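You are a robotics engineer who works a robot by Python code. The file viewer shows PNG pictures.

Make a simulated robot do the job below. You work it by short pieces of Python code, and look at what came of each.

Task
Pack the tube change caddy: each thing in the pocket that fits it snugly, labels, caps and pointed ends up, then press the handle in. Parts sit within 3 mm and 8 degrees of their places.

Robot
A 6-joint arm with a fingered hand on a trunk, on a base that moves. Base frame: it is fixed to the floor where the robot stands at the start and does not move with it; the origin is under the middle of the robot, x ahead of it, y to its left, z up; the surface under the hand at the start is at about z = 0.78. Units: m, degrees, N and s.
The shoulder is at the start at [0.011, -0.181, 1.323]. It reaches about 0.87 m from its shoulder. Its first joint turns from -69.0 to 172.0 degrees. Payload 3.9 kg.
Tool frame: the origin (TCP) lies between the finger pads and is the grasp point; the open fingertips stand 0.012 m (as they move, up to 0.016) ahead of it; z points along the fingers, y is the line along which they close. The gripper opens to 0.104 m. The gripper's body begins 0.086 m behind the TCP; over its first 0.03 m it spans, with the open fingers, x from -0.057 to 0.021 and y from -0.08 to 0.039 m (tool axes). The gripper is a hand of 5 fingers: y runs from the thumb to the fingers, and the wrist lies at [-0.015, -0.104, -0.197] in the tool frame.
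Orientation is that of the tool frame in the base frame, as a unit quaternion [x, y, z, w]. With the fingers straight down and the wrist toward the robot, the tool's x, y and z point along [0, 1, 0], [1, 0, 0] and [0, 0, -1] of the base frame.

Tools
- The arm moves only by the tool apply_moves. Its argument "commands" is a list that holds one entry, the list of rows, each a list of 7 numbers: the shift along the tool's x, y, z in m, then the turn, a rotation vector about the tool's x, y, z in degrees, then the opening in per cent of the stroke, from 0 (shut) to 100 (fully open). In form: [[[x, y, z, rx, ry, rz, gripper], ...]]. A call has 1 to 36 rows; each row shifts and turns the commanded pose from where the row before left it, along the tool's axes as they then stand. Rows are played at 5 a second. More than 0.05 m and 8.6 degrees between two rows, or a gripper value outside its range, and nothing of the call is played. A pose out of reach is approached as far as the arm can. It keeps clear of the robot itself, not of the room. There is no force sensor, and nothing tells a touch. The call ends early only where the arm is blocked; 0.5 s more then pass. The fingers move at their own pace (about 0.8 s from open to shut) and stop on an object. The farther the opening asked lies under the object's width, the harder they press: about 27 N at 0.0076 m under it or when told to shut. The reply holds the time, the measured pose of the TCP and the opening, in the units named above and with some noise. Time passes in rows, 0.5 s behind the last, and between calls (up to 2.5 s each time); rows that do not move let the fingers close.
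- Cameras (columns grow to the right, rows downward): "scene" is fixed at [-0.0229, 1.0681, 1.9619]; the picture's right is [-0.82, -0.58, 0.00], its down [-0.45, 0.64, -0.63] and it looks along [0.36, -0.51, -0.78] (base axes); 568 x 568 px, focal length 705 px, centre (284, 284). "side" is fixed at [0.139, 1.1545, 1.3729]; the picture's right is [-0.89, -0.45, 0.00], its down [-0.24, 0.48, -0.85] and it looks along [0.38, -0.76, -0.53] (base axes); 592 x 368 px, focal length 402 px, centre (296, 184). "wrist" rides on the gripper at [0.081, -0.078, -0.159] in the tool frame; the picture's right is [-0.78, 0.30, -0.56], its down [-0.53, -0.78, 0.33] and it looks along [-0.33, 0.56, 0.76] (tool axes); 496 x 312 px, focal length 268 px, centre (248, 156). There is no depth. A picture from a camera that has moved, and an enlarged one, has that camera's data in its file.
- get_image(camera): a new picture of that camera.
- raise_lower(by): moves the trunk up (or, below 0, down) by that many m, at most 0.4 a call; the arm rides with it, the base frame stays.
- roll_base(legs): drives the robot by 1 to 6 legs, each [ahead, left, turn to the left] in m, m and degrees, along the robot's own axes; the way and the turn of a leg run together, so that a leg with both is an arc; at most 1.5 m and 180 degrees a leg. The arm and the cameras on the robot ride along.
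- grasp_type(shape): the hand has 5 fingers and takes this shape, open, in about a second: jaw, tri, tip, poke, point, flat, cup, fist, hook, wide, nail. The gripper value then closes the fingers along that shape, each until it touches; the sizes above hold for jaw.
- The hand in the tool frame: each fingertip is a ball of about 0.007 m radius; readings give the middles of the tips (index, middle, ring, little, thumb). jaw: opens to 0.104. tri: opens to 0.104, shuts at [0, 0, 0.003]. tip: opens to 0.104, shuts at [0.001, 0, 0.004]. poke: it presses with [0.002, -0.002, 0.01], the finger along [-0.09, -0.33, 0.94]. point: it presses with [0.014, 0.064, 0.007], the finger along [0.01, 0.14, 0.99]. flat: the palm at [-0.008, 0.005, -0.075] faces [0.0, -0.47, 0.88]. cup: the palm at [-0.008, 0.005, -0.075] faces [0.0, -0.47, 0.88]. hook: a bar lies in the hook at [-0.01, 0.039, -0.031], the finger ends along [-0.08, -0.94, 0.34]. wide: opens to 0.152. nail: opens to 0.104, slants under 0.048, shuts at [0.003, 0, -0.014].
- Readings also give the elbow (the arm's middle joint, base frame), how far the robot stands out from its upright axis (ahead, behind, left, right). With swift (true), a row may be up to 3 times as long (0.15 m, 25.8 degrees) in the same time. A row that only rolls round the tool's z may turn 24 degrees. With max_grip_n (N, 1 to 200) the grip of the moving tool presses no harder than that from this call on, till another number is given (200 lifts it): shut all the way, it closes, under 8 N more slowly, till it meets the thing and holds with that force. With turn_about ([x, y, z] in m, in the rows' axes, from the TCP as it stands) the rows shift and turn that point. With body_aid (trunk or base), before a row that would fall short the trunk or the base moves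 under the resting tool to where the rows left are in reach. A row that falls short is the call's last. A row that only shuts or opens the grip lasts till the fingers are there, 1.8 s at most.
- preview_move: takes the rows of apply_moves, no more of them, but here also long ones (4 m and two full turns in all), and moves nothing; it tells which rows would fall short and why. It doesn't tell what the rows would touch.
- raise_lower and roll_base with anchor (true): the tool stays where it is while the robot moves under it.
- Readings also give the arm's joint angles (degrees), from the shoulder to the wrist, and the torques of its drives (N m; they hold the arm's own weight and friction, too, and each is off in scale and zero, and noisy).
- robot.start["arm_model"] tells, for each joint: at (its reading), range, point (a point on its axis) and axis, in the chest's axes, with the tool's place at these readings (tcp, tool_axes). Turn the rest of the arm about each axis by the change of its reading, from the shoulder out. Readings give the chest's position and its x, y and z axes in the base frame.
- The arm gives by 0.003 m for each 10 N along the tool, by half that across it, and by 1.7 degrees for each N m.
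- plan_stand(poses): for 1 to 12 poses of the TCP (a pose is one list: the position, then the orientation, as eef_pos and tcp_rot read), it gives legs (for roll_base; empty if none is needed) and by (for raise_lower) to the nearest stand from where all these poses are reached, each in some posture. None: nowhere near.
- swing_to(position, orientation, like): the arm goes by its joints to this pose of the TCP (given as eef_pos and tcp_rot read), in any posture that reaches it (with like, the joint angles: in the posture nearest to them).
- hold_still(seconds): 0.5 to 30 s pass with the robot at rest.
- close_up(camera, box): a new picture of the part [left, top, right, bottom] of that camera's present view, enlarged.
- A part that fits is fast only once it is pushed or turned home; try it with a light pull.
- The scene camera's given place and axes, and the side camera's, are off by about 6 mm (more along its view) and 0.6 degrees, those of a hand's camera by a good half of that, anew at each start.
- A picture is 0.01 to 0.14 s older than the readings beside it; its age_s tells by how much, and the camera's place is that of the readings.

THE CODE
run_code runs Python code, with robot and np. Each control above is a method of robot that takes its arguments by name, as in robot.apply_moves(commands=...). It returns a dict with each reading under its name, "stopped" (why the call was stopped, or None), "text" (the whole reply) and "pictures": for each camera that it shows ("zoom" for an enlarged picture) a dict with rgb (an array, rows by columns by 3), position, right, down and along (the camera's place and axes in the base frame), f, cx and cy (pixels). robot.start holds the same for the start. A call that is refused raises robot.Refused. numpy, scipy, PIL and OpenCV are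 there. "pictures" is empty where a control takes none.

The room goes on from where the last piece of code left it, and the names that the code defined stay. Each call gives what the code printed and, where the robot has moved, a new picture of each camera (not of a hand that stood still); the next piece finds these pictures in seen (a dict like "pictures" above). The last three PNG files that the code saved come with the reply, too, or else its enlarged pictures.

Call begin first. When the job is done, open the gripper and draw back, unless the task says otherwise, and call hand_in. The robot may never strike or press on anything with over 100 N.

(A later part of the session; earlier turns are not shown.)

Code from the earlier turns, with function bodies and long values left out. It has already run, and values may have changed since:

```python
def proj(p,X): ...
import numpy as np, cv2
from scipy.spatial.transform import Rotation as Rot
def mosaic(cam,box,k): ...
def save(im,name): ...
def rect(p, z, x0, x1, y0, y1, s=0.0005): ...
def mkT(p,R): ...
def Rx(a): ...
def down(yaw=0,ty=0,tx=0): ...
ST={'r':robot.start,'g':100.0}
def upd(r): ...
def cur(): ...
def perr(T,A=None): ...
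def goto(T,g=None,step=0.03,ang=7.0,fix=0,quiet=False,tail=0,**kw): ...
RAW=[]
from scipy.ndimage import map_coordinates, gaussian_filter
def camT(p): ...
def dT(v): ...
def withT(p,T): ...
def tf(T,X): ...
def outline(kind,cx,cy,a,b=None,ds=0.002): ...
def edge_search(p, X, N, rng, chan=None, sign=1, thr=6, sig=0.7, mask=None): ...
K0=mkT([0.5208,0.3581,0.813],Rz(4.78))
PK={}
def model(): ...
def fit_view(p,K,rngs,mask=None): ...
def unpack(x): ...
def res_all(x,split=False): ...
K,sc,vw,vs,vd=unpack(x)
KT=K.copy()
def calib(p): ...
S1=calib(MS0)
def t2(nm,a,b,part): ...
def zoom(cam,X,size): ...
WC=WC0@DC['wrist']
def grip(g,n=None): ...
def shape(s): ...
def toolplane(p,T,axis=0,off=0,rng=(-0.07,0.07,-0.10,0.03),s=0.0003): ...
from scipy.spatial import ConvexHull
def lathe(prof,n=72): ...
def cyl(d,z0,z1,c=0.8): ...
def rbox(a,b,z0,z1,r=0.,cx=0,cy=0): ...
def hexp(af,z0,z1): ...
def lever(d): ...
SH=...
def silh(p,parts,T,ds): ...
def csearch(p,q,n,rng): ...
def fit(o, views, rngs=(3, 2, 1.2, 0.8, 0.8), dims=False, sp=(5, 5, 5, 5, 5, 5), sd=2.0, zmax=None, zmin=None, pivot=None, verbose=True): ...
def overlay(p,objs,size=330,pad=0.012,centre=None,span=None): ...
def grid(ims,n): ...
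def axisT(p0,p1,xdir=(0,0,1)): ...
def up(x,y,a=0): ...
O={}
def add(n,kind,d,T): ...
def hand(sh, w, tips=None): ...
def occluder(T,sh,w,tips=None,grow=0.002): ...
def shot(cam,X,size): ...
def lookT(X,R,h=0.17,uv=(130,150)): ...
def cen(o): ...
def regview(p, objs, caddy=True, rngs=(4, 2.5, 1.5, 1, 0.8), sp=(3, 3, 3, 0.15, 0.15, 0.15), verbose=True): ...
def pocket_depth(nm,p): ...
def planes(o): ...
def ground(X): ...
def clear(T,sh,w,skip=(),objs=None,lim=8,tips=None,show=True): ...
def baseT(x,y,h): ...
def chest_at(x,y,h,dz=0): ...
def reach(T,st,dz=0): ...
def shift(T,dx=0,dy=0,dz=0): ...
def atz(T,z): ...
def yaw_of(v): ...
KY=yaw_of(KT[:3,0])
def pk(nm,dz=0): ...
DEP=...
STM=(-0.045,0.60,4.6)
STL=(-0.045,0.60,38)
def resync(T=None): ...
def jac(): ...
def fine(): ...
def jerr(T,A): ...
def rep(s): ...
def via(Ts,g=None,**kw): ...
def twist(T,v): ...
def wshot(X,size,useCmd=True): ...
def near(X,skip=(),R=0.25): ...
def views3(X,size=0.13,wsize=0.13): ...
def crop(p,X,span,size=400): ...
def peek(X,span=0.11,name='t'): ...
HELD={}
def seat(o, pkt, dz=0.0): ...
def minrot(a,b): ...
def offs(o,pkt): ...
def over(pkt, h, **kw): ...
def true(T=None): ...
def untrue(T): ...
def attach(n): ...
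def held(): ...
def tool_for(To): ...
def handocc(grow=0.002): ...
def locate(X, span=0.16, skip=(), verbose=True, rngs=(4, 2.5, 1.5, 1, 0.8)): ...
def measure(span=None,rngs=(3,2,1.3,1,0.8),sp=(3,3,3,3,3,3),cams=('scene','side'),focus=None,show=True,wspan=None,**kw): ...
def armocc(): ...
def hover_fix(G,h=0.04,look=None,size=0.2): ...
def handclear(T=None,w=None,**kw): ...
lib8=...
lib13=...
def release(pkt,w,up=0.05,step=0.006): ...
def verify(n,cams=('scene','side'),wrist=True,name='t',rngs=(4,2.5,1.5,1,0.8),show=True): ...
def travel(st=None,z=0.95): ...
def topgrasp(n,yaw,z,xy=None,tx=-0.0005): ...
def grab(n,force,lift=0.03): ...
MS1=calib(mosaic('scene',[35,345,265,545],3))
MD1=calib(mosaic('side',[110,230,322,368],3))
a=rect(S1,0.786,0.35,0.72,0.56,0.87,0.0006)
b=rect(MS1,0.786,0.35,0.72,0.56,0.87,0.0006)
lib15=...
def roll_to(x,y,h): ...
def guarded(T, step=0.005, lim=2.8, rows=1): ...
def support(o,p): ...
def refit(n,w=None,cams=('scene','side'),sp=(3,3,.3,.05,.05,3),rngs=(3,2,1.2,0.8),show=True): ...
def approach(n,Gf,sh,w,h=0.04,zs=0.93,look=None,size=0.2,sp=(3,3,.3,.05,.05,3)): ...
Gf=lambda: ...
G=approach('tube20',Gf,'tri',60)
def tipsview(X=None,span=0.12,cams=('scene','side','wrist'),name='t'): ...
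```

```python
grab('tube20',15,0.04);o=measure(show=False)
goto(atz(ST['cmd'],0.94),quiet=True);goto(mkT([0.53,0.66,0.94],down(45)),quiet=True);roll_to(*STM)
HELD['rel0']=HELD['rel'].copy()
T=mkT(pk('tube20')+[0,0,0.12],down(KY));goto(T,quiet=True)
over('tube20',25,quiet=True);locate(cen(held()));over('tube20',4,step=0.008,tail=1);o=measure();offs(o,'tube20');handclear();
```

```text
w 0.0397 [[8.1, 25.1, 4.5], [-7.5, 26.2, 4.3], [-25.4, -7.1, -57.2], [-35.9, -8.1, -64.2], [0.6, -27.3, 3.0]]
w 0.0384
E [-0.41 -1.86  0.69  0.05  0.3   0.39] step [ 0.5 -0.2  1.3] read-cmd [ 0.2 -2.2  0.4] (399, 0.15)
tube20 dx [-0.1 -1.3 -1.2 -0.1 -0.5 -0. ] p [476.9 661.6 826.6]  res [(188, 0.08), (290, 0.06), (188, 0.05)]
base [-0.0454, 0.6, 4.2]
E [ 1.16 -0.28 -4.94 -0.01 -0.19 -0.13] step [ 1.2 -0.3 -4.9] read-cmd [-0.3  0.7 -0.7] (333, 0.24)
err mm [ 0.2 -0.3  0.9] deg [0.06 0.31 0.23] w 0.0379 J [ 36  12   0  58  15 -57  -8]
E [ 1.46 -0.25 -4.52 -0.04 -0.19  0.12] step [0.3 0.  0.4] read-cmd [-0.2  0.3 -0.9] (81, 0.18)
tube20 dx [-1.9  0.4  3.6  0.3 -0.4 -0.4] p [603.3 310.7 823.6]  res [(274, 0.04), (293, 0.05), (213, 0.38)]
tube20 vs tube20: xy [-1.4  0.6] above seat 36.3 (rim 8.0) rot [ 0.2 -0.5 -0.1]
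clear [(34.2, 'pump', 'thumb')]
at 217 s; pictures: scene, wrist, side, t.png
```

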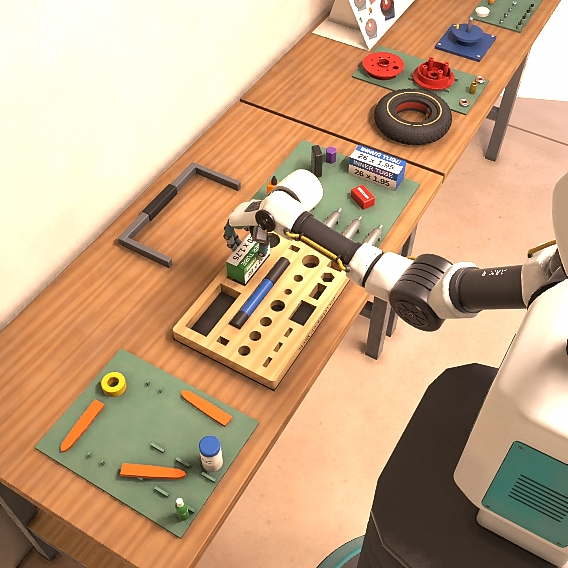

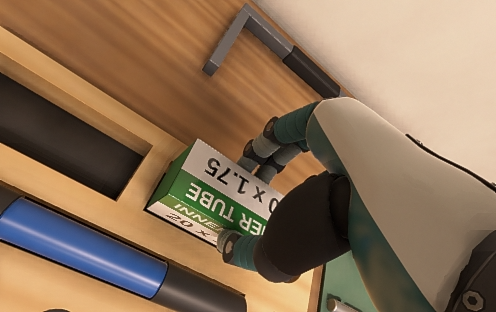

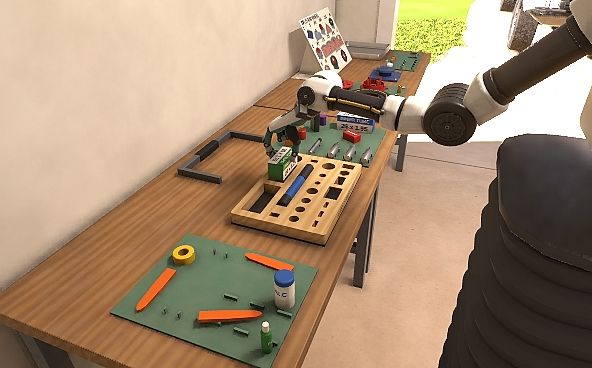

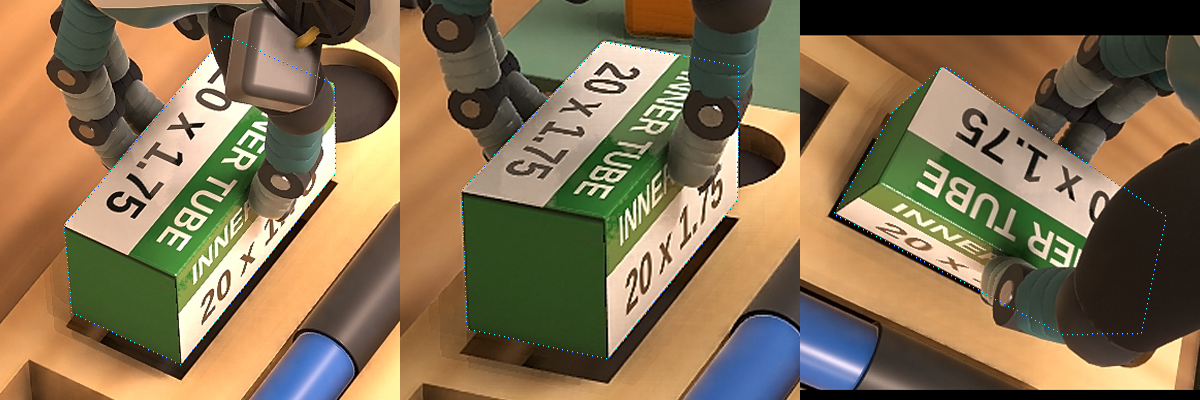

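```python
L=tf(np.linalg.inv(K0),np.c_[RAW[0],np.full(len(RAW[0]),0.813)])[:,:2]*sc;print(np.percentile(L,1,0),np.percentile(L,99,0))
lo,hi=np.percentile(L,2,0),np.percentile(L,98,0)
Po,No=outline('r',*((lo+hi)/2),*(hi-lo),ds=0.004);k=(np.abs(Po[:,0])<0.108)|(np.abs(Po[:,1])<0.160);MP,MN,MI=model()
MP=np.vstack([MP,Po[k]]);MN=np.vstack([MN,-No[k]]);MI=np.r_[MI,np.full(k.sum(),20)]
lib8=lib8.replace("use=np.array([nm not in FILLED for nm in PK])[MI]","use=np.ones(len(MI),bool)").replace("FILLED=set()","");exec(lib8)
lib16=r'''
def locate(X,span=0.16,skip=(),verbose=True,rngs=(4,2.5,1.5,1,0.8),dozoom=True):
    skip=list(skip)
    if np.linalg.norm(ST['cmd'][:3,3]-ST.get('lastloc',np.zeros(3)))>0.03:
        dp,dr=perr(cur(),ST['cmd']);ST['E']=np.r_[dp*0.7+ST['E'][:3]*0.3,dr+[0.15,0,0]]
    ST['lastloc']=ST['cmd'][:3,3].copy()
    p=dict(robot.get_image(camera='wrist')['pictures']['wrist'],cam='wrist');p=withT(p,true()@WC);p['T']=true();hocc=handocc();hull=[]
    if HELD:
        o=held();skip.append(HELD['n']);hull=[ConvexHull(proj(p,tf(o['T'],v))).equations for v in SH[o['kind']](o['d'])]
    allo=[o for o in near(np.array(X),[HELD.get('n')],0.3)];obs=[o for o in allo if o['name'] not in skip];pl=[e for ob in allo for e in planes(ob)]
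    def occ2(pp,q,Z):
        m=hocc(pp,q,Z);L=tf(np.linalg.inv(KT),Z);m=m|((np.abs(L[:,0])<0.118)&(np.abs(L[:,1])<0.17)&(L[:,2]<-0.0005))
        for e in hull: m=m|((q@e[:,:2].T+e[:,2]).max(1)<5)
        for e in pl:
            a=(e[:,:3]@pp['position']+e[:,3]+0.0008)[None];b=(Z@e[:,:3].T+e[:,3]+0.0008)-a
            with np.errstate(divide='ignore',invalid='ignore'): t=-a/b
            t0=np.where(b<0,t,0).max(1);t1=np.where(b>0,t,1).min(1);m=m|((t0<t1)&(t0<0.985))
        return m
    p['occ']=occ2;q=regview(p,obs,caddy=np.linalg.norm(np.array(X)[:2]-KT[:2,3])<0.40,sp=(1.5,1.5,1.5,.2,.2,.2),verbose=False,rngs=rngs)
    ST['E']=ST['E']+q['x'];ST['full']=q
    if verbose: print('E',np.round(ST['E'],2),'read-cmd',np.round(perr(cur(),ST['cmd'])[0],1),q.get('stat'))
    if dozoom: q=withT(zoom('wrist',X,span),true()@WC)
    q['occ']=handocc();q['T']=true();return q
'''
exec(lib16)
lib13=lib13.replace("    if show: save(np.hstack([overlay(p,o2,400)","    O[n]=o2\n    if show: save(np.hstack([overlay(p,o2,400)").replace("WHERE={}","");exec(lib13)
O['pump']['T'][:3,3]=[0.5332,0.4535,0.8164]
To=O['tube20']['T'].copy();ST['E']=np.r_[perr(cur(),ST['cmd'])[0],0,0,0];attach('tube20')
o=measure();offs(o,'tube20');
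```

```text
[-0.1182 -0.1701] [0.1183 0.1701]
E [-0.1  -0.35 -1.39  0.49 -0.5   0.05] read-cmd [-0.2  0.3 -0.9] (770, 0.23)
tube20 dx [-0.2  0.4  0.4 -0.5  0.8 -0. ] p [603.3 310.6 823.6]  res [(265, 0.05), (280, 0.05), (196, 0.09)]
tube20 vs tube20: xy [-1.4  0.5] above seat 36.3 (rim 8.0) rot [ 0.2 -0.2 -0.1]
at 217 s; pictures: t.png
```

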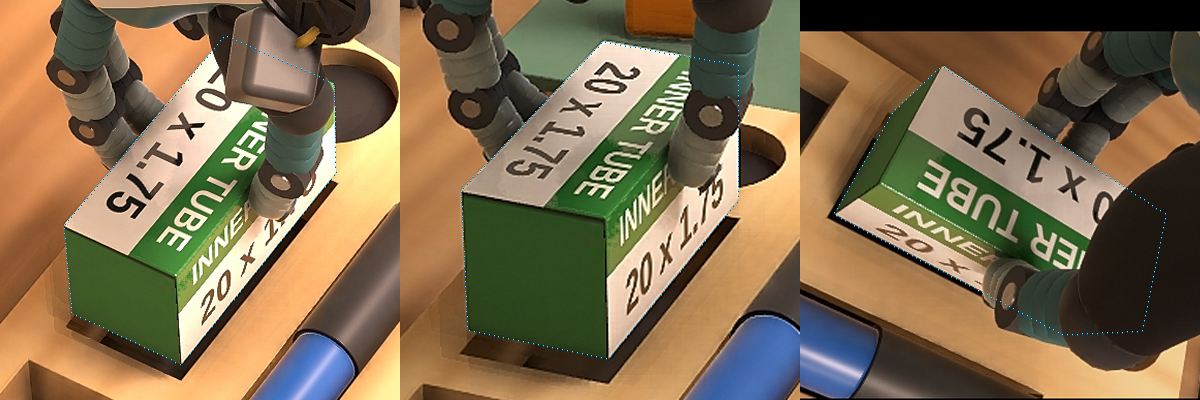

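```python
lib17=r'''
def align(pkt,h=2.0,tol=0.6,rtol=1.0,n=4,**kw):
    for i in range(n):
        over(pkt,h,step=0.004,quiet=True);o=measure(**kw);d,rv=offs(o,pkt)
        if np.abs(d[:2]).max()<tol and np.abs(rv).max()<rtol: return True
    return False
def sink(pkt,depth,step=0.004,lim=2.8,**kw):
    guarded(tool_for(seat(held(),pkt,(DEP[pkt]-depth)/1000)),step,lim);o=measure(zmin=KT[2,3]+0.001,**kw);d,rv=offs(o,pkt);handclear();return d,rv
'''
exec(lib17)
if align('tube20'):
    d,rv=sink('tube20',6)
    if d[2]<DEP['tube20']-4: d,rv=sink('tube20',27,0.006)
```

```text
E [-0.02 -1.54 -1.73  0.65 -0.12 -0.03] read-cmd [-1.  -0.7 -1.5] (796, 0.22)
tube20 dx [ 0.   0.1  0.1 -0.2 -0.  -0.1] p [604.6 309.1 817.4]  res [(265, 0.04), (283, 0.05), (197, 0.07)]
tube20 vs tube20: xy [-0.2 -1.1] above seat 30.1 (rim 1.8) rot [-0.   0.4 -0.2]
E [ 0.4  -0.71 -2.76  0.82 -0.43  0.06] read-cmd [-0.3 -0.2  0.1] (491, 0.2)
tube20 dx [-0.5  1.9  1.7 -2.6  0.5 -1. ] p [604.6 312.1 818.2]  res [(247, 0.12), (245, 0.17), (180, 0.23)]
tube20 vs tube20: xy [0.1 1.8] above seat 30.9 (rim 2.6) rot [-2.4  0.4 -0.9]
E [ 0.67 -1.75 -2.99  0.83 -0.6  -0.11] read-cmd [-0.4  0.3  1.3] (697, 0.25)
tube20 dx [-1.7  1.4  2.2  2.8 -2.4  0.8] p [604.3 311.7 819.7]  res [(241, 0.37), (289, 0.15), (188, 0.13)]
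tube20 vs tube20: xy [-0.2  1.5] above seat 32.4 (rim 4.1) rot [ 2.6 -2.8  0.6]
E [ 1.24 -0.03 -2.02  0.83 -0.42 -0.01] read-cmd [-0.4  1.6  1. ] (597, 0.19)
tube20 dx [ 0.5  0.4 -1.3 -1.9  0.5 -0.4] p [605.5 311.6 817.3]  res [(246, 0.09), (257, 0.1), (181, 0.13)]
tube20 vs tube20: xy [0.9 1.3] above seat 30.0 (rim 1.7) rot [-1.8  0.8 -0.3]
at 220 s; pictures: scene, wrist, side, t.png
```

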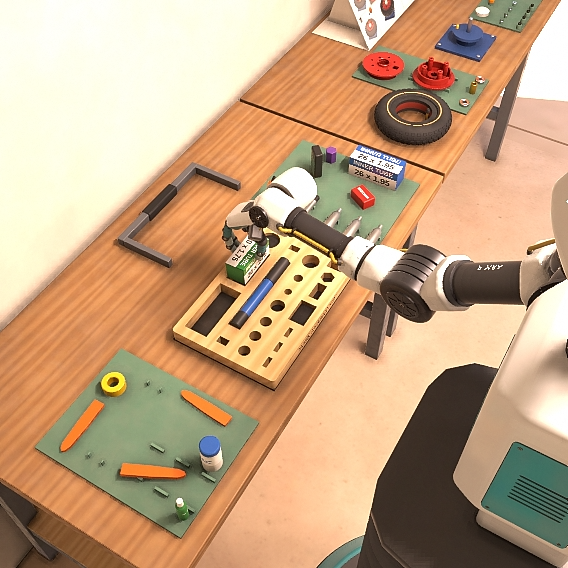

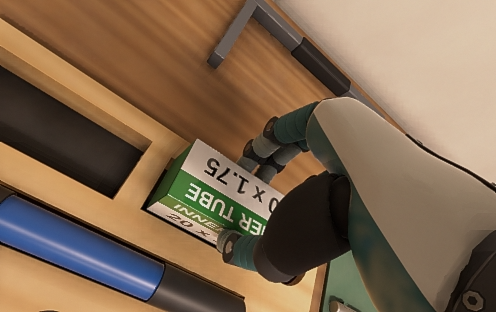

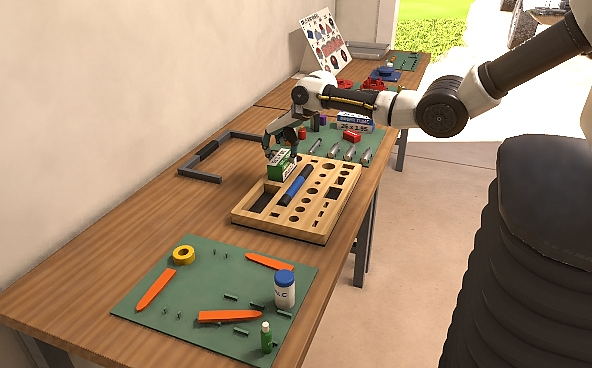

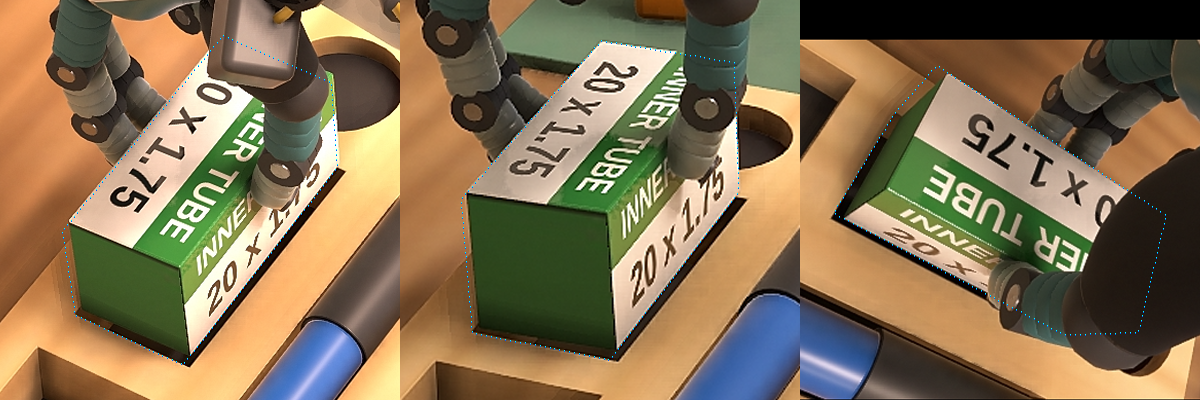

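```python
goto(mkT(ST['cmd'][:3,3]+[0,0,0.018],down(KY+1)),step=0.006,tail=1)
ST['lastloc']=np.zeros(3);q=locate(cen(held()))
def regshow(name='t2',k=2.4):
    q=ST['full'];im=cv2.resize(q['rgb'],None,fx=k,fy=k,interpolation=cv2.INTER_CUBIC);X=tf(KT,MP);X=X[(X-q['position'])@q['along']>0.04];U=[proj(q,X)]
    for o in near(true()[:3,3],[],0.4):
        if ((tf(o['T'],np.vstack(SH[o['kind']](o['d'])))-q['position'])@q['along']).min()>0.04: U.append(silh(q,SH[o['kind']](o['d']),o['T'] if o['name']!=HELD.get('n') else held()['T'],3)[3])
    for u in np.vstack(U)*k:
        if 0<=u[0]<im.shape[1] and 0<=u[1]<im.shape[0]: im[int(u[1]),int(u[0])]=(0,255,255)
    save(im,name)
regshow()
```

```text
err mm [-0.1  0.5 -0.1] deg [-0.06 -0.41  0.24] w 0.0379 J [ 37  12   0  58  15 -59  -9]
E [ 0.19 -0.59 -0.48  0.53  0.13 -0.11] read-cmd [ 0.1 -0.5  0.1] (755, 0.21)
at 221 s; pictures: scene, wrist, side, t2.png
```

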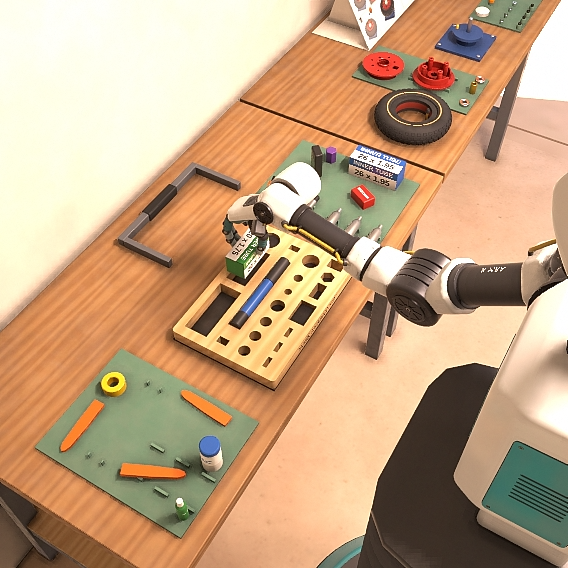

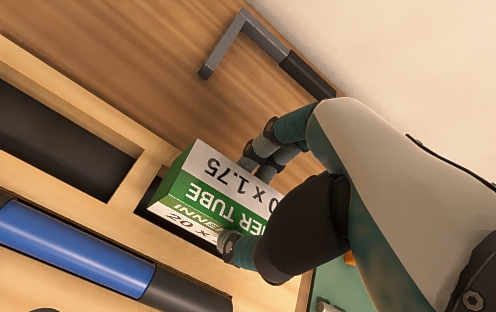

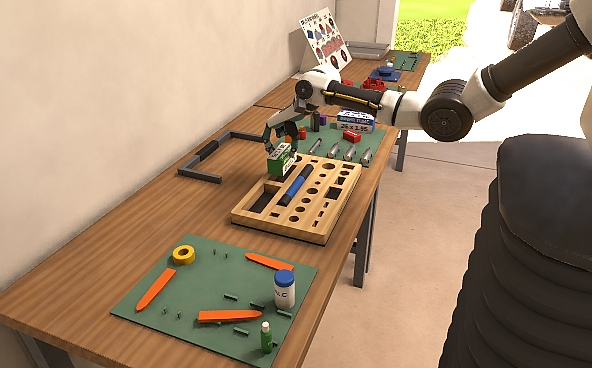

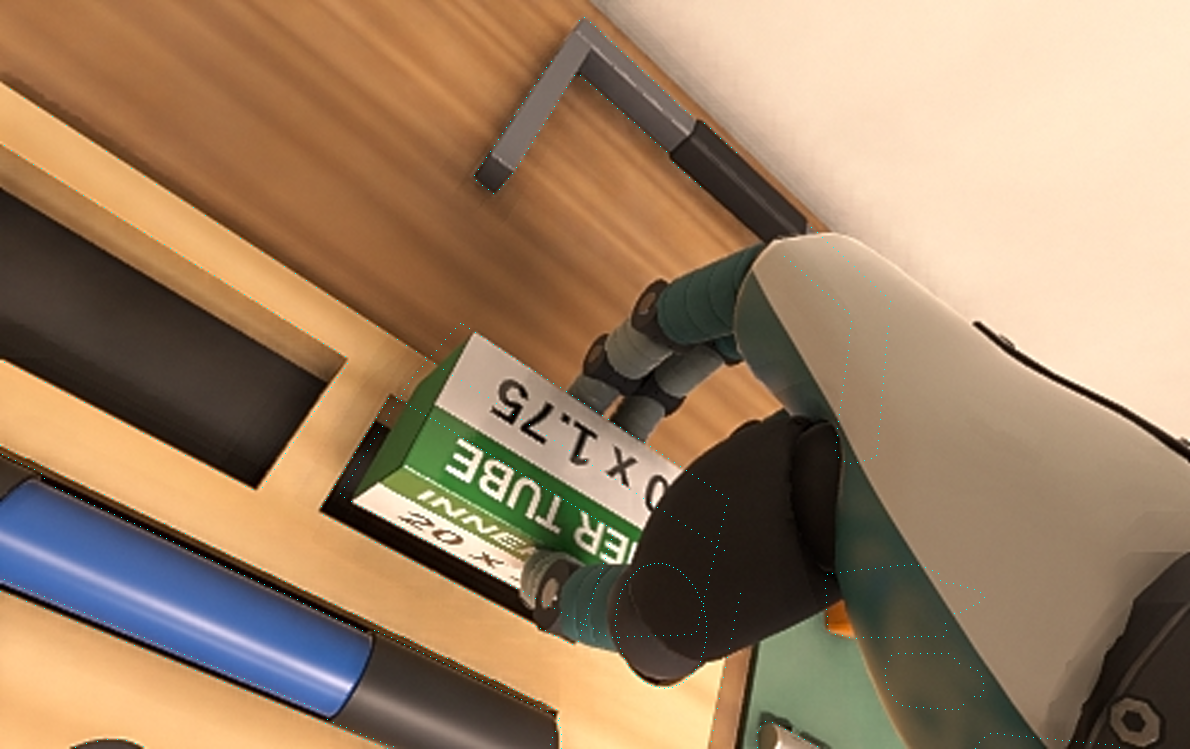

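```python
lib18=r'''
def bgdist(p):
    H,W=p['rgb'].shape[:2];im=np.full((H,W),255,np.uint8)
    for nm,v in PK.items():
        P,N=outline(*v,ds=0.001)
        if v[0]=='r': P=np.array([[v[1]+a*v[3]/2,v[2]+b*v[4]/2,0] for a,b in((1,1),(1,-1),(-1,-1),(-1,1))])
        X=tf(KT,P)
        if ((X-p['position'])@p['along']).min()<0.03: continue
        u=proj(p,X)
        if np.abs(u).max()>1e4: continue
        cv2.polylines(im,[np.round((u-.5)*16).astype(np.int32)],True,0,1,cv2.LINE_8,4)
        fl=np.full((H,W),255,np.uint8);m=np.zeros((H,W),np.uint8);cv2.fillPoly(m,[np.round(u-.5).astype(np.int32)],1)
        cv2.polylines(fl,[np.round((proj(p,X-[0,0,DEP[nm]/1000])-.5)*16).astype(np.int32)],True,0,1,cv2.LINE_8,4);im[(fl==0)&(m>0)]=0
    return cv2.distanceTransform(im,cv2.DIST_L2,3)
def csearch(p,q,n,rng):
    if '_c' not in p: p['_c']=[gaussian_filter(np.sqrt(p['rgb'][...,c].astype(np.float32)+10)*16,0.8) for c in range(3)]
    H,W=p['_c'][0].shape;ss=np.arange(-rng-1.5,rng+1.51,0.5);tn=np.c_[-n[:,1],n[:,0]]
    Q=q[:,None]+n[:,None]*ss[None,:,None]
    I=np.stack([sum(map_coordinates(G,[Q[...,1]-.5+k*tn[:,1:2],Q[...,0]-.5+k*tn[:,0:1]],order=1,mode='nearest') for k in(-1,0,1))/3 for G in p['_c']],-1)
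    D=np.linalg.norm(I[:,4:]-I[:,:-4],axis=-1);sm=ss[2:-2];ispk=np.zeros(D.shape,bool);ispk[:,1:-1]=(D[:,1:-1]>=D[:,:-2])&(D[:,1:-1]>=D[:,2:])
    if 'bgd' in p: ispk&=map_coordinates(p['bgd'],[Q[:,2:-2,1]-.5,Q[:,2:-2,0]-.5],order=1,mode='nearest')>1.6
    sc_=np.minimum(D,35+0.1*D)*np.exp(-0.5*(sm/(rng*0.8))**2)*ispk;k=sc_.argmax(1);ar=np.arange(len(k));pk=D[ar,k]
    w=np.clip(D-0.6*pk[:,None],0,None)*(np.abs(sm[None]-sm[k][:,None])<1.6);off=(w*sm).sum(1)/np.maximum(w.sum(1),1e-6)
    ok=(pk>10)&(sc_[ar,k]>0)&(q[:,0]>3)&(q[:,0]<W-3)&(q[:,1]>3)&(q[:,1]<H-3)
    return q+n*off[:,None],ok
def measure(span=None,rngs=(3,2,1.3,1,0.8),sp=(3,3,3,3,3,3),cams=('scene','side'),focus=None,show=True,wspan=None,skip=('handle',),**kw):
    o=held();X=cen(o) if focus is None else focus;V=tf(o['T'],np.vstack(SH[o['kind']](o['d'])))
    span=span or max(0.09,np.linalg.norm(V.max(0)-V.min(0))*0.85+0.02)
    w=locate(X,wspan or max(min(span,0.13),0.08),skip=skip);vs=[]
    for c in cams:
        p=zoom(c,X,span);p['occ']=armocc();vs.append(p)
    vs.append(w);o=held()
    for p in vs: p['bgd']=bgdist(p)
    o2=fit(o,vs,rngs=rngs,sp=sp,**kw);HELD['rel']=np.linalg.inv(true())@o2['T'];HELD['vs']=vs;O[HELD['n']]['T']=o2['T']
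    if show: save(np.hstack([overlay(p,o2,400) for p in vs]),'t')
    return o2
def align(pkt,h=6.0,tol=0.55,rtol=0.9,n=4,**kw):
    for i in range(n):
        over(pkt,h,step=0.004,quiet=True,tail=1);o=measure(rngs=(1.8,1.2,0.8),sp=(1,1,1,.3,.3,.3),**kw);d,rv=offs(o,pkt)
        if np.abs(d[:2]).max()<tol and np.abs(rv).max()<rtol: return True
    return False
def sink(pkt,depth,step=0.004,lim=2.8,correct=True,**kw):
    T=tool_for(seat(held(),pkt,(DEP[pkt]-depth)/1000))
    if not correct: T=atz(ST['cmd'],T[2,3])
    guarded(T,step,lim);o=measure(zmin=KT[2,3]+0.001,**kw);d,rv=offs(o,pkt);handclear();return d,rv
'''
exec(lib18)
HELD['rel']=HELD['rel0'].copy()
o=measure(rngs=(4,3,2,1.3,1,0.8));offs(o,'tube20');print(align('tube20'))
```

```text
Traceback (most recent call last):
  File "code43", line 48, in <module>
    HELD['rel']=HELD['rel0'].copy()
                ~~~~^^^^^^^^
KeyError: 'rel0'
at 221 s; pictures: none, as the robot has not moved
```

```python
R_=HELD['rel'];HELD['rel']=np.linalg.inv(true())@seat(held(),'tube20',held()['T'][2,3]-pk('tube20',-0.0283)[2])
o=measure(rngs=(5,4,3,2,1.3,1,0.8));offs(o,'tube20');o=measure();offs(o,'tube20');print(align('tube20'))
```

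```text
E [ 0.08 -1.19 -1.67  0.43 -0.25 -0.26] read-cmd [ 0.1 -0.5  0.1] (619, 0.22)
tube20 dx [ 2.2 -2.3 -1.6 -0.1  0.9  1. ] p [606.7 307.3 834. ]  res [(255, 0.07), (265, 0.05), (190, 0.29)]
tube20 vs tube20: xy [ 1.8 -3.1] above seat 46.7 (rim 18.4) rot [-0.1  0.5  0.8]
E [-0.42 -1.09 -2.47  0.31 -1.02 -0.31] read-cmd [ 0.1 -0.5  0.1] (589, 0.17)
tube20 dx [ 0.2 -0.   0.9  0.1  0.8  0. ] p [606.7 307.3 834. ]  res [(258, 0.07), (265, 0.05), (145, 0.49)]
tube20 vs tube20: xy [ 1.7 -3. ] above seat 46.7 (rim 18.4) rot [-0.1  0.5  0.8]
E [-0.02 -1.74 -3.72  0.29 -1.53  0.04] read-cmd [ 0.8 -1.5  0.2] (518, 0.11)
tube20 dx [-0.4  0.5  0.7  0.6  0.3 -0.1] p [604.9 310.3 821.1]  res [(255, 0.04), (264, 0.05), (148, 0.24)]
tube20 vs tube20: xy [0.2 0. ] above seat 33.8 (rim 5.5) rot [ 0.5 -0.2  0.2]
True
at 222 s; pictures: scene, wrist, side, t.png
```

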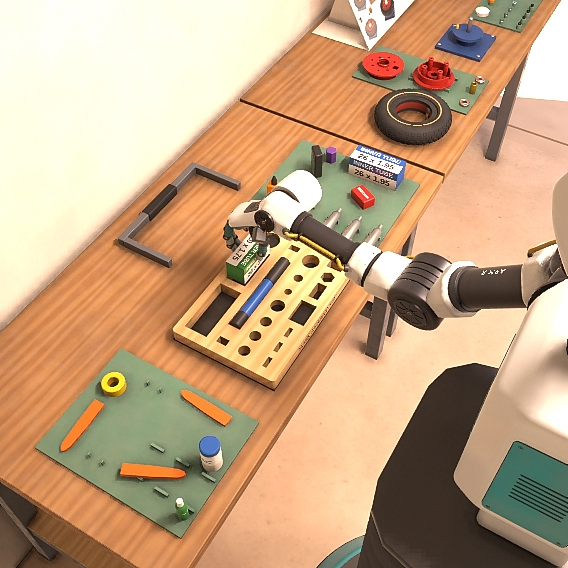

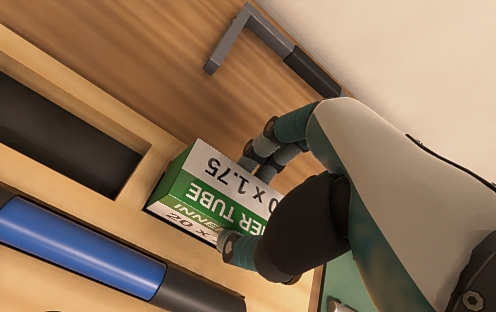

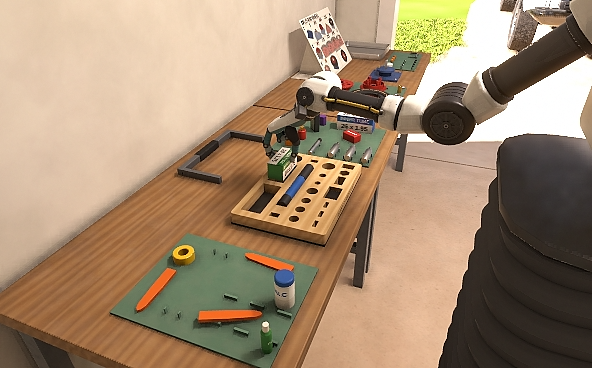

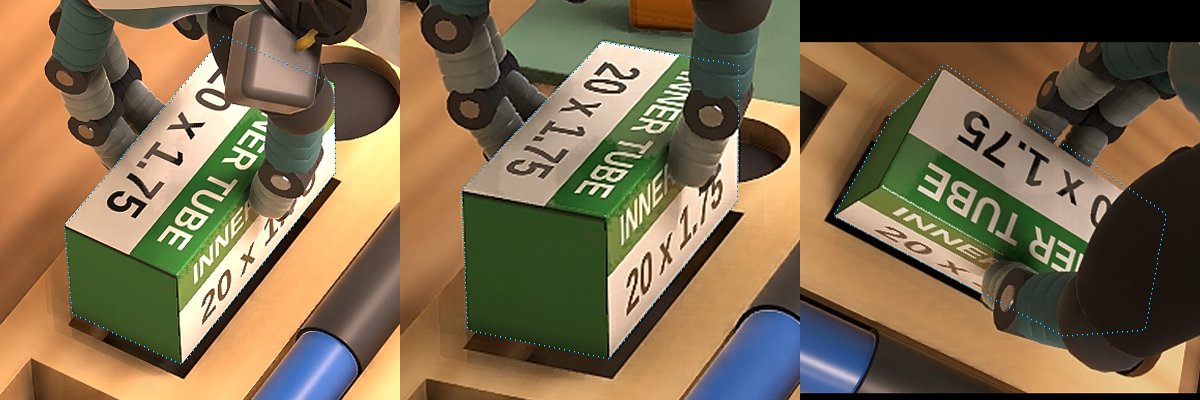

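```python
lib8=lib8.replace("use=np.ones(len(MI),bool)","use=np.array([nm not in FILLED for nm in PK]+[True])[MI]");exec(lib8);exec(lib18)
lib16=lib16.replace("""    if np.linalg.norm(ST['cmd'][:3,3]-ST.get('lastloc',np.zeros(3)))>0.03:
        dp,dr=perr(cur(),ST['cmd']);ST['E']=np.r_[dp*0.7+ST['E'][:3]*0.3,dr+[0.15,0,0]]
""","""    dp,dr=perr(cur(),ST['cmd']);k=0.7 if np.linalg.norm(ST['cmd'][:3,3]-ST.get('lastloc',np.zeros(3)))>0.03 else 0.4
    ST['E']=np.r_[dp*k+ST['E'][:3]*(1-k),dr+[0.15,0,0]]
""").replace("if o['name'] not in skip]","if o['name'] not in skip and o['name'] not in WHERE]").replace("sp=(1.5,1.5,1.5,.2,.2,.2)","sp=(1.2,1.2,1.2,.12,.12,.12)");exec(lib16)
lib18=lib18.replace("skip=('handle',)","skip=()");exec(lib18)
To=O['tube20']['T'].copy();ST['lastloc']=np.zeros(3);locate(cen(O['tube20']));locate(cen(O['tube20']));attach('tube20')
d,rv=sink('tube20',6,correct=False,rngs=(2,1.3,0.8))
```

```text
E [ 0.1  -1.06  0.27  0.34  0.29  0.27] read-cmd [ 0.8 -1.5  0.2] (215, 0.14)
E [ 0.33 -1.59 -0.08  0.46  0.26  0.36] read-cmd [ 0.8 -1.5  0.2] (323, 0.12)
lag z [-0.3, -0.7, -0.6]
E [-0.   -0.21  0.77  0.55 -0.01  0.25] read-cmd [1.  1.2 0.8] (223, 0.16)
tube20 dx [ 0.1 -0.4  0.2  0.8 -0.   0.1] p [604.9 311.7 810.7]  res [(94, 0.08), (125, 0.09), (74, 0.2)]
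tube20 vs tube20: xy [0.3 1.5] above seat 23.4 (rim -4.9) rot [ 1.4 -0.6  0.2]
clear [(26.2, 'caddy', 'thumb')]
at 224 s; pictures: scene, wrist, side, t.png
```

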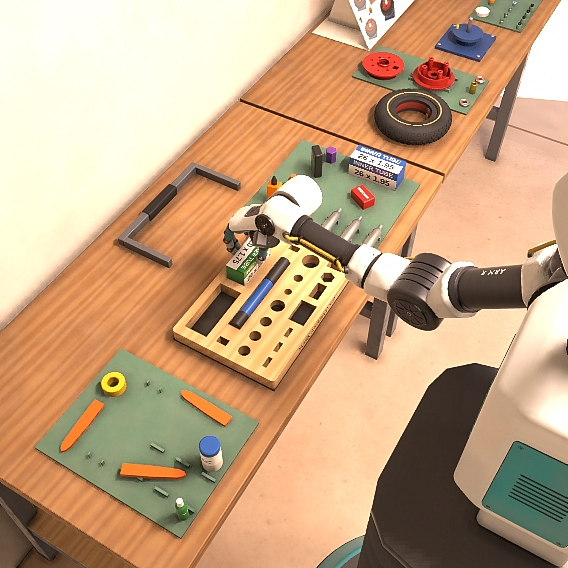

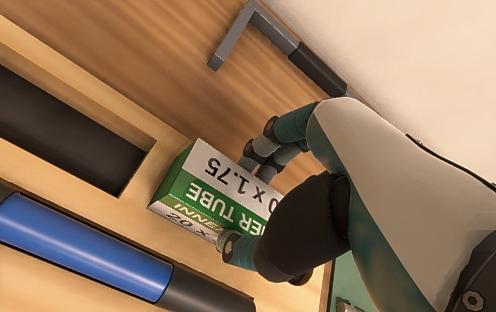

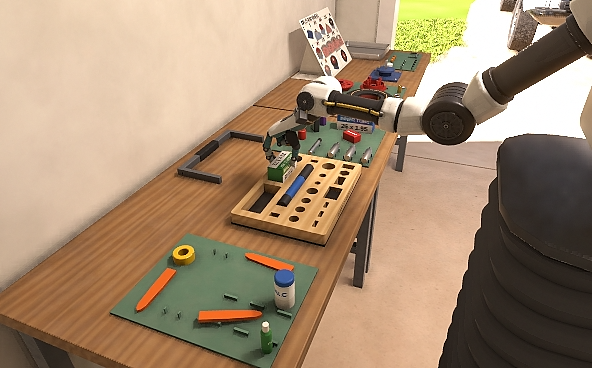

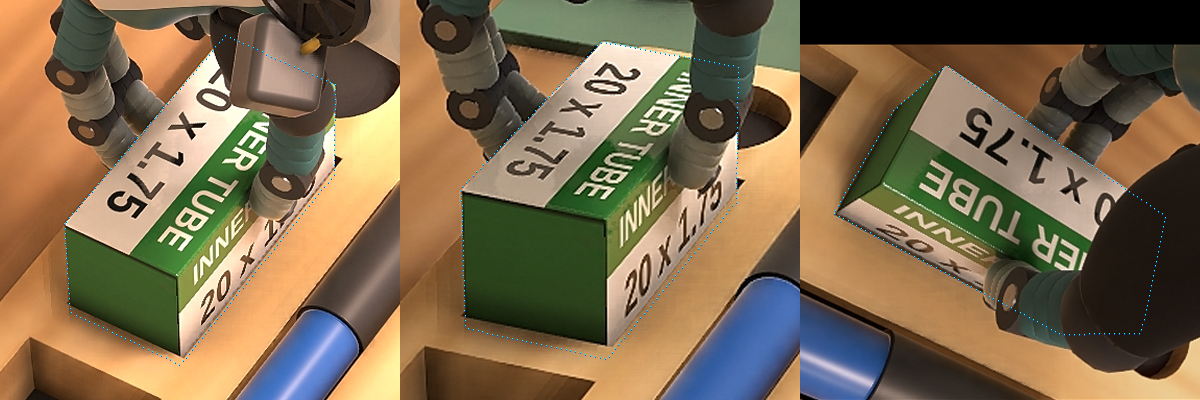

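```python
d,rv=sink('tube20',27.3,0.006,rngs=(2,1.3,0.8),sp=(1,1,2,.7,.7,.5))
if d[2]<4:
    release('tube20',53,up=0.08);goto(shift(ST['cmd'],dx=-0.04,dy=-0.08),quiet=True);verify('tube20')
```

```text
lag z [0.2, 0.0, -0.6, 0.1]
E [ 0.79 -1.54  0.81  0.39 -0.05  0.22] read-cmd [ 0.5 -0.8  0.6] (377, 0.11)
tube20 dx [-0.1  0.4 -0.1  0.4 -0.1 -0.4] p [605.5 309.4 788.3]  res [(55, 0.08), (90, 0.06), (59, 0.25)]
tube20 vs tube20: xy [ 0.7 -0.9] above seat 1.0 (rim -27.3) rot [ 0.3 -0.2 -0.4]
clear [(3.6, 'caddy', 'index')]
w 0.0527 [[9.3, 32.4, 3.6], [-9.2, 33.9, 4.6], [-25.3, -6.1, -56.8], [-37.2, -8.0, -64.3], [0.2, -35.0, 3.3]]
E [-1.77  0.03  2.55  0.36 -0.17 -0.02] read-cmd [-1.3  0.6  2.1] (235, 0.17)
tube20 dx [ 0.1 -0.4  1.4  0.3  0.1 -0.2] p [604.8 309.9 788.7]  res [(184, 0.08), (165, 0.12), (261, 0.13)]
tube20 vs tube20: xy [ 0.1 -0.3] above seat 1.4 (rim -26.9) rot [ 0.3  0.1 -0.2]
at 231 s; pictures: scene, wrist, side, t.png
```

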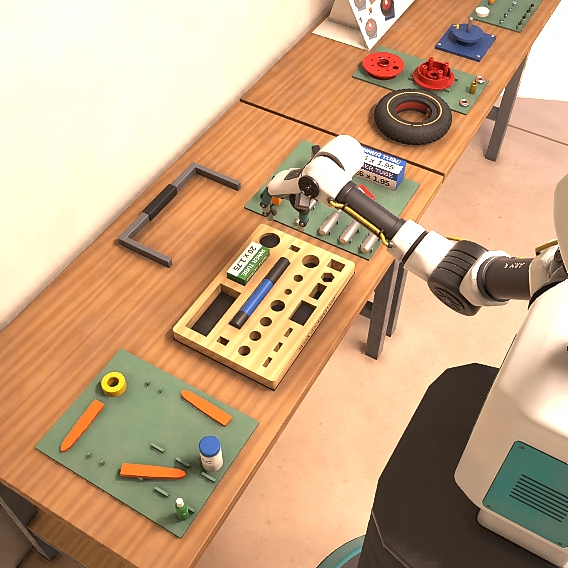

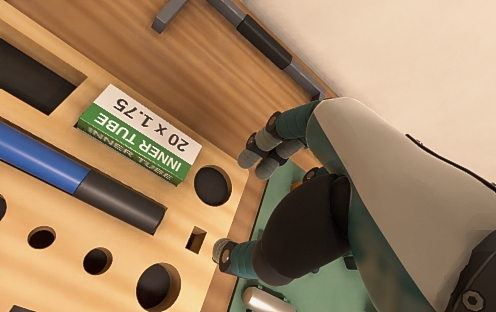

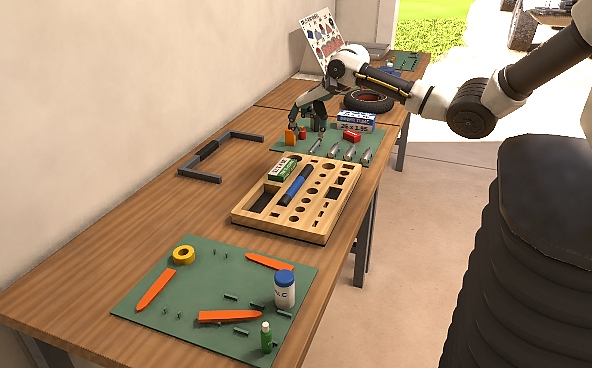

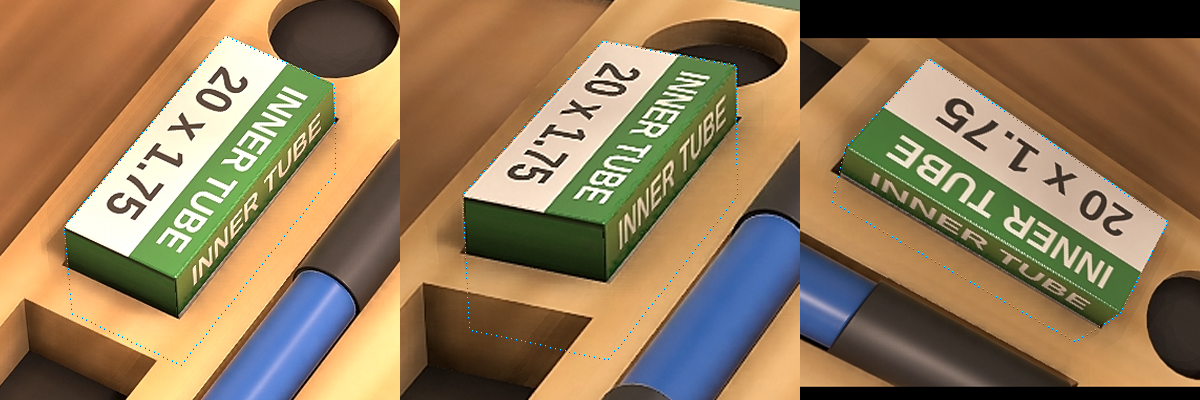

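```python
lib19=r'''
def neutral(z=0.95,yaw=0,ahead=0.53,left=-0.2):
    b=ST['r']['robot x, y, heading'];travel(None,z);goto(baseT(*b)@mkT([ahead,left,z],down(yaw)),quiet=True)
def stand(st,z=0.95,yaw=0):
    b=ST['r']['robot x, y, heading']
    if np.hypot(b[0]-st[0],b[1]-st[1])<0.012 and abs(b[2]-st[2])<2.5: travel(None,z);return
    neutral(z,yaw);roll_to(*st)
def bring(pkt,R,zs=0.95,h=18,**kw):
    o=dict(held(),T=mkT([0,0,0],R)@HELD['rel']);T=tool_for(seat(o,pkt,(DEP[pkt]+h)/1000))
    goto(atz(T,max(zs,T[2,3])),quiet=True);clear(true(T),ST['r']['shape'],ST['r']['gripper_width']*1000,skip=[HELD['n']]);goto(T,quiet=True,step=0.015,tail=1)
    o=measure(rngs=(4,3,2,1.3,1,0.8),**kw);return offs(o,pkt)
'''
exec(lib19)
stand(STL)
G=approach('tape',lambda:topgrasp('tape',10,0.7995),'tri',58,sp=(3,3,.3,.05,.05,.05))
grab('tape',12,0.03);o=measure(show=False)
stand(STM);bring('tape',down(KY));print(align('tape',h=5))
```

```text
base [-0.0448, 0.5966, 38.1]
E [ 1.55  0.43 -0.97  0.12  0.04  0.02] read-cmd [ 0.6 -0.3 -1.1] (349, 0.14)
tape dx [-0.1 -0.   0.1  0.   0.  -0. ] p [647.3 680.7 786.2]  res [(76, 0.06), (183, 0.09), (129, 0.09)]
support [(76, 1.0), (183, 1.0), (129, 1.0)]
clear [(6.3, 'matL', 'index')]
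lag z [-0.3, -0.9, -1.2, -2.1]
w 0.0371 [[9.5, 24.8, 3.9], [-8.5, 23.3, 3.7], [-24.7, -7.1, -57.1], [-36.7, -7.4, -62.7], [0.3, -28.4, 3.5]]
w 0.0345
E [ 1.88  0.68  0.42  0.19  0.08 -0.07] read-cmd [1.8 1.5 0.5] (252, 0.1)
tape dx [-1.5  0.3 -1.4 -0.1  0.4  0.3] p [646.1 681.2 816.2]  res [(16, 0.1), (103, 0.05), (80, 0.07)]
base [-0.0481, 0.599, 4.2]
clear [(20.4, 'tube20', 'index')]
E [ 0.81  0.34  1.66 -0.07  0.31  0.24] read-cmd [1.2 0.9 0.9] (267, 0.17)
tape dx [ 0.7  0.7 -0.6 -0.3 -0.2 -0.1] p [613.2 225.5 834.6]  res [(101, 0.05), (102, 0.06), (78, 0.07)]
tape vs tape: xy [1.5 0.8] above seat 28.2 (rim 19.0) rot [-0.3  0.2  0. ]
E [ 1.77 -1.06  0.35 -0.1   0.01  0.13] read-cmd [ 2.3 -0.6  1.1] (292, 0.18)
tape dx [-0.6  0.5  1.4 -0.   0.1  0. ] p [612.2 223.6 820.7]  res [(101, 0.04), (72, 0.07), (78, 0.05)]
tape vs tape: xy [ 0.4 -0.9] above seat 14.3 (rim 5.1) rot [-0.1 -0.2  0. ]
E [ 1.33 -0.99  1.83 -0.05 -0.19  0.25] read-cmd [ 1.1 -0.9  1.8] (280, 0.18)
tape dx [ 0.2 -0.1 -0.4  0.   0.  -0. ] p [611.5 224.5 821.7]  res [(102, 0.03), (75, 0.06), (77, 0.04)]
tape vs tape: xy [-0.2 -0. ] above seat 15.3 (rim 6.1) rot [ 0.1 -0.2  0. ]
True
at 257 s; pictures: scene, wrist, side, pre.png, t.png
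```

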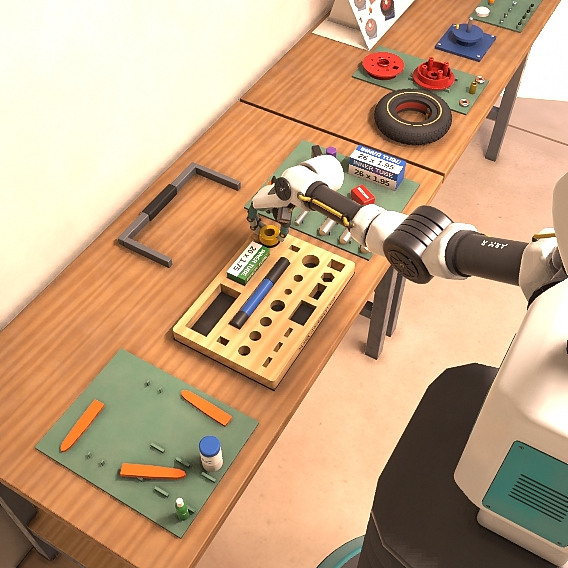

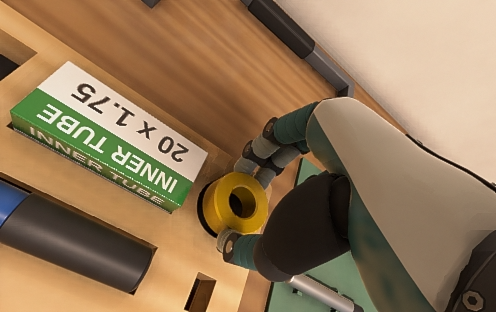

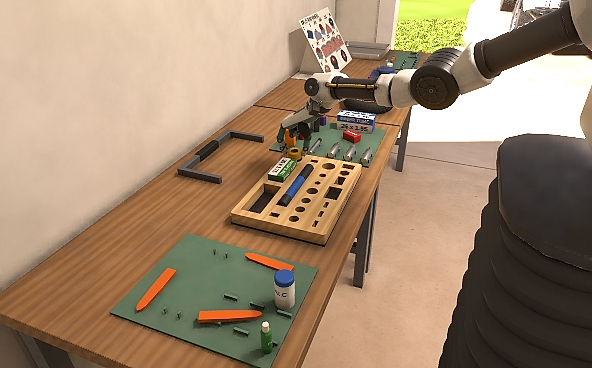

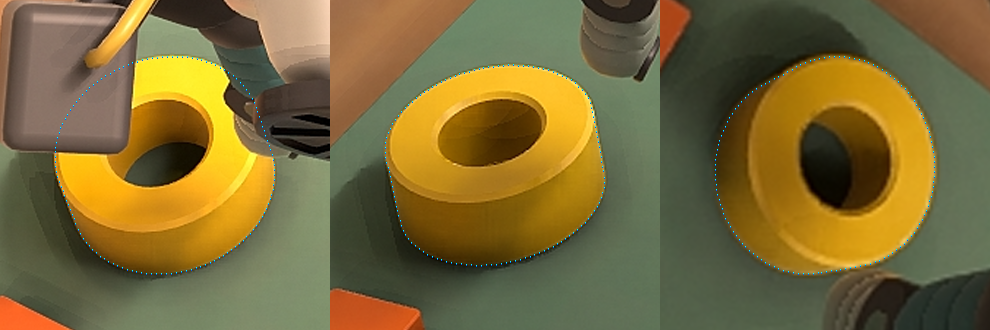

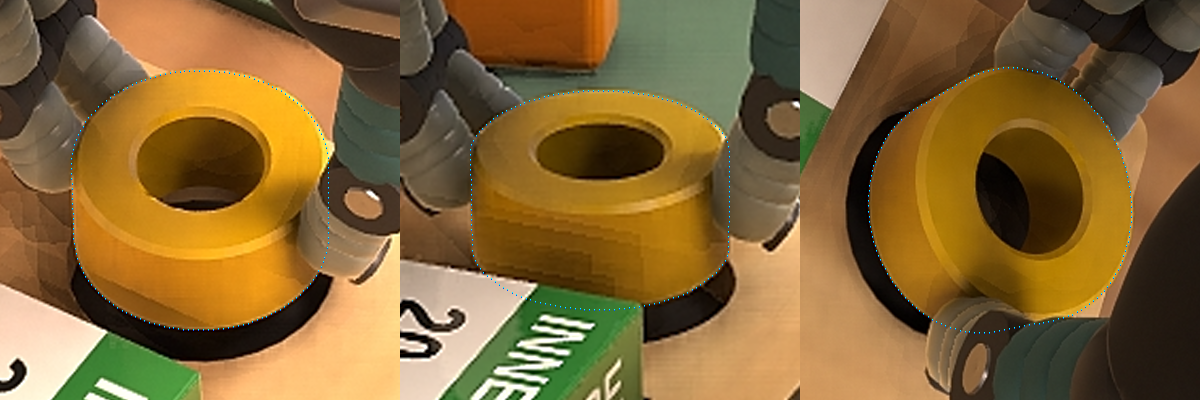

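```python
lib20=r'''
def maxdepth(pkt,marg=1.0):
    # how deep the part can go before the hand comes within marg mm of the caddy's top
    r=ST['r'];T=true(tool_for(seat(held(),pkt,DEP[pkt]/1000)));S=hand(r['shape'],r['gripper_width']*1000,r['fingertips']);X=tf(T,S[:,:3]);L=tf(np.linalg.inv(KT),X)
    k=(np.abs(L[:,0])<0.118+S[:,3])&(np.abs(L[:,1])<0.17+S[:,3]);return min(DEP[pkt]-0.8,float((L[k,2]-S[k,3]).min()*1000-marg))
def finish(pkt,wopen,away=(-0.04,-0.08),up=0.08,first=5,marg=1.0,dorelease=True):
    n=HELD['n'];md=maxdepth(pkt,marg);print('max depth',round(md,1));d1=min(first,md)
    d,rv=sink(pkt,d1,correct=False,rngs=(2,1.3,0.8),sp=(1,1,2,1,1,.7))
    if d[2]>DEP[pkt]-d1+2.2 or np.abs(rv).max()>3 or np.abs(d[:2]).max()>2.2: raise RuntimeError('not entered cleanly')
    if md>d1+1:
        d,rv=sink(pkt,md,0.006,rngs=(2,1.3,0.8),sp=(1,1,2,1,1,.7))
        if d[2]>DEP[pkt]-md+3: raise RuntimeError('not down')
    if dorelease:
        release(pkt,wopen,up=up);goto(shift(ST['cmd'],dx=away[0],dy=away[1]),quiet=True);verify(n)
'''
exec(lib20)
finish('tape',50,away=(-0.05,-0.06),up=0.10)
```

```text
max depth 6.3
lag z [0.8, 0.3, 0.4]
E [ 0.7  -1.36  1.18  0.07 -0.28  0.13] read-cmd [ 0.7 -0.8  1.4] (250, 0.13)
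tape dx [-0.6  0.3  0.4 -0.   0.1  0. ] p [610.3 224.5 810.3]  res [(37, 0.09), (42, 0.03), (18, 0.06)]
tape vs tape: xy [-1.4  0.1] above seat 3.9 (rim -5.3) rot [ 0.1 -0.2  0. ]
clear [(1.4, 'caddy', 'thumb')]
lag z [-1.6]
E [ 0.45 -0.61  1.82 -0.08 -0.06  0.07] read-cmd [0.8 0.7 2.9] (256, 0.12)
tape dx [-0.2 -0.5 -0.2  0.1  0.1  0. ] p [611.2 224.8 809.8]  res [(38, 0.05), (42, 0.02), (16, 0.03)]
tape vs tape: xy [-0.5  0.3] above seat 3.4 (rim -5.8) rot [-0.1  0.3 -0. ]
clear [(0.8, 'caddy', 'middle')]
w 0.0536 [[9.4, 31.8, 3.4], [-9.3, 35.7, 3.2], [-24.7, -6.8, -58.8], [-36.7, -7.7, -64.0], [0.2, -34.8, 3.2]]
Traceback (most recent call last):
  File "code48", line 17, in <module>
    finish('tape',50,away=(-0.05,-0.06),up=0.10)
    ~~~~~~^^^^^^^^^^^^^^^^^^^^^^^^^^^^^^^^^^^^^^
RuntimeError: path not reachable q=[ 65.  19.   0.   2.  34. -33. -38.] m=0.0 e=0.0274
at 262 s; pictures: scene, wrist, side, t.png
```

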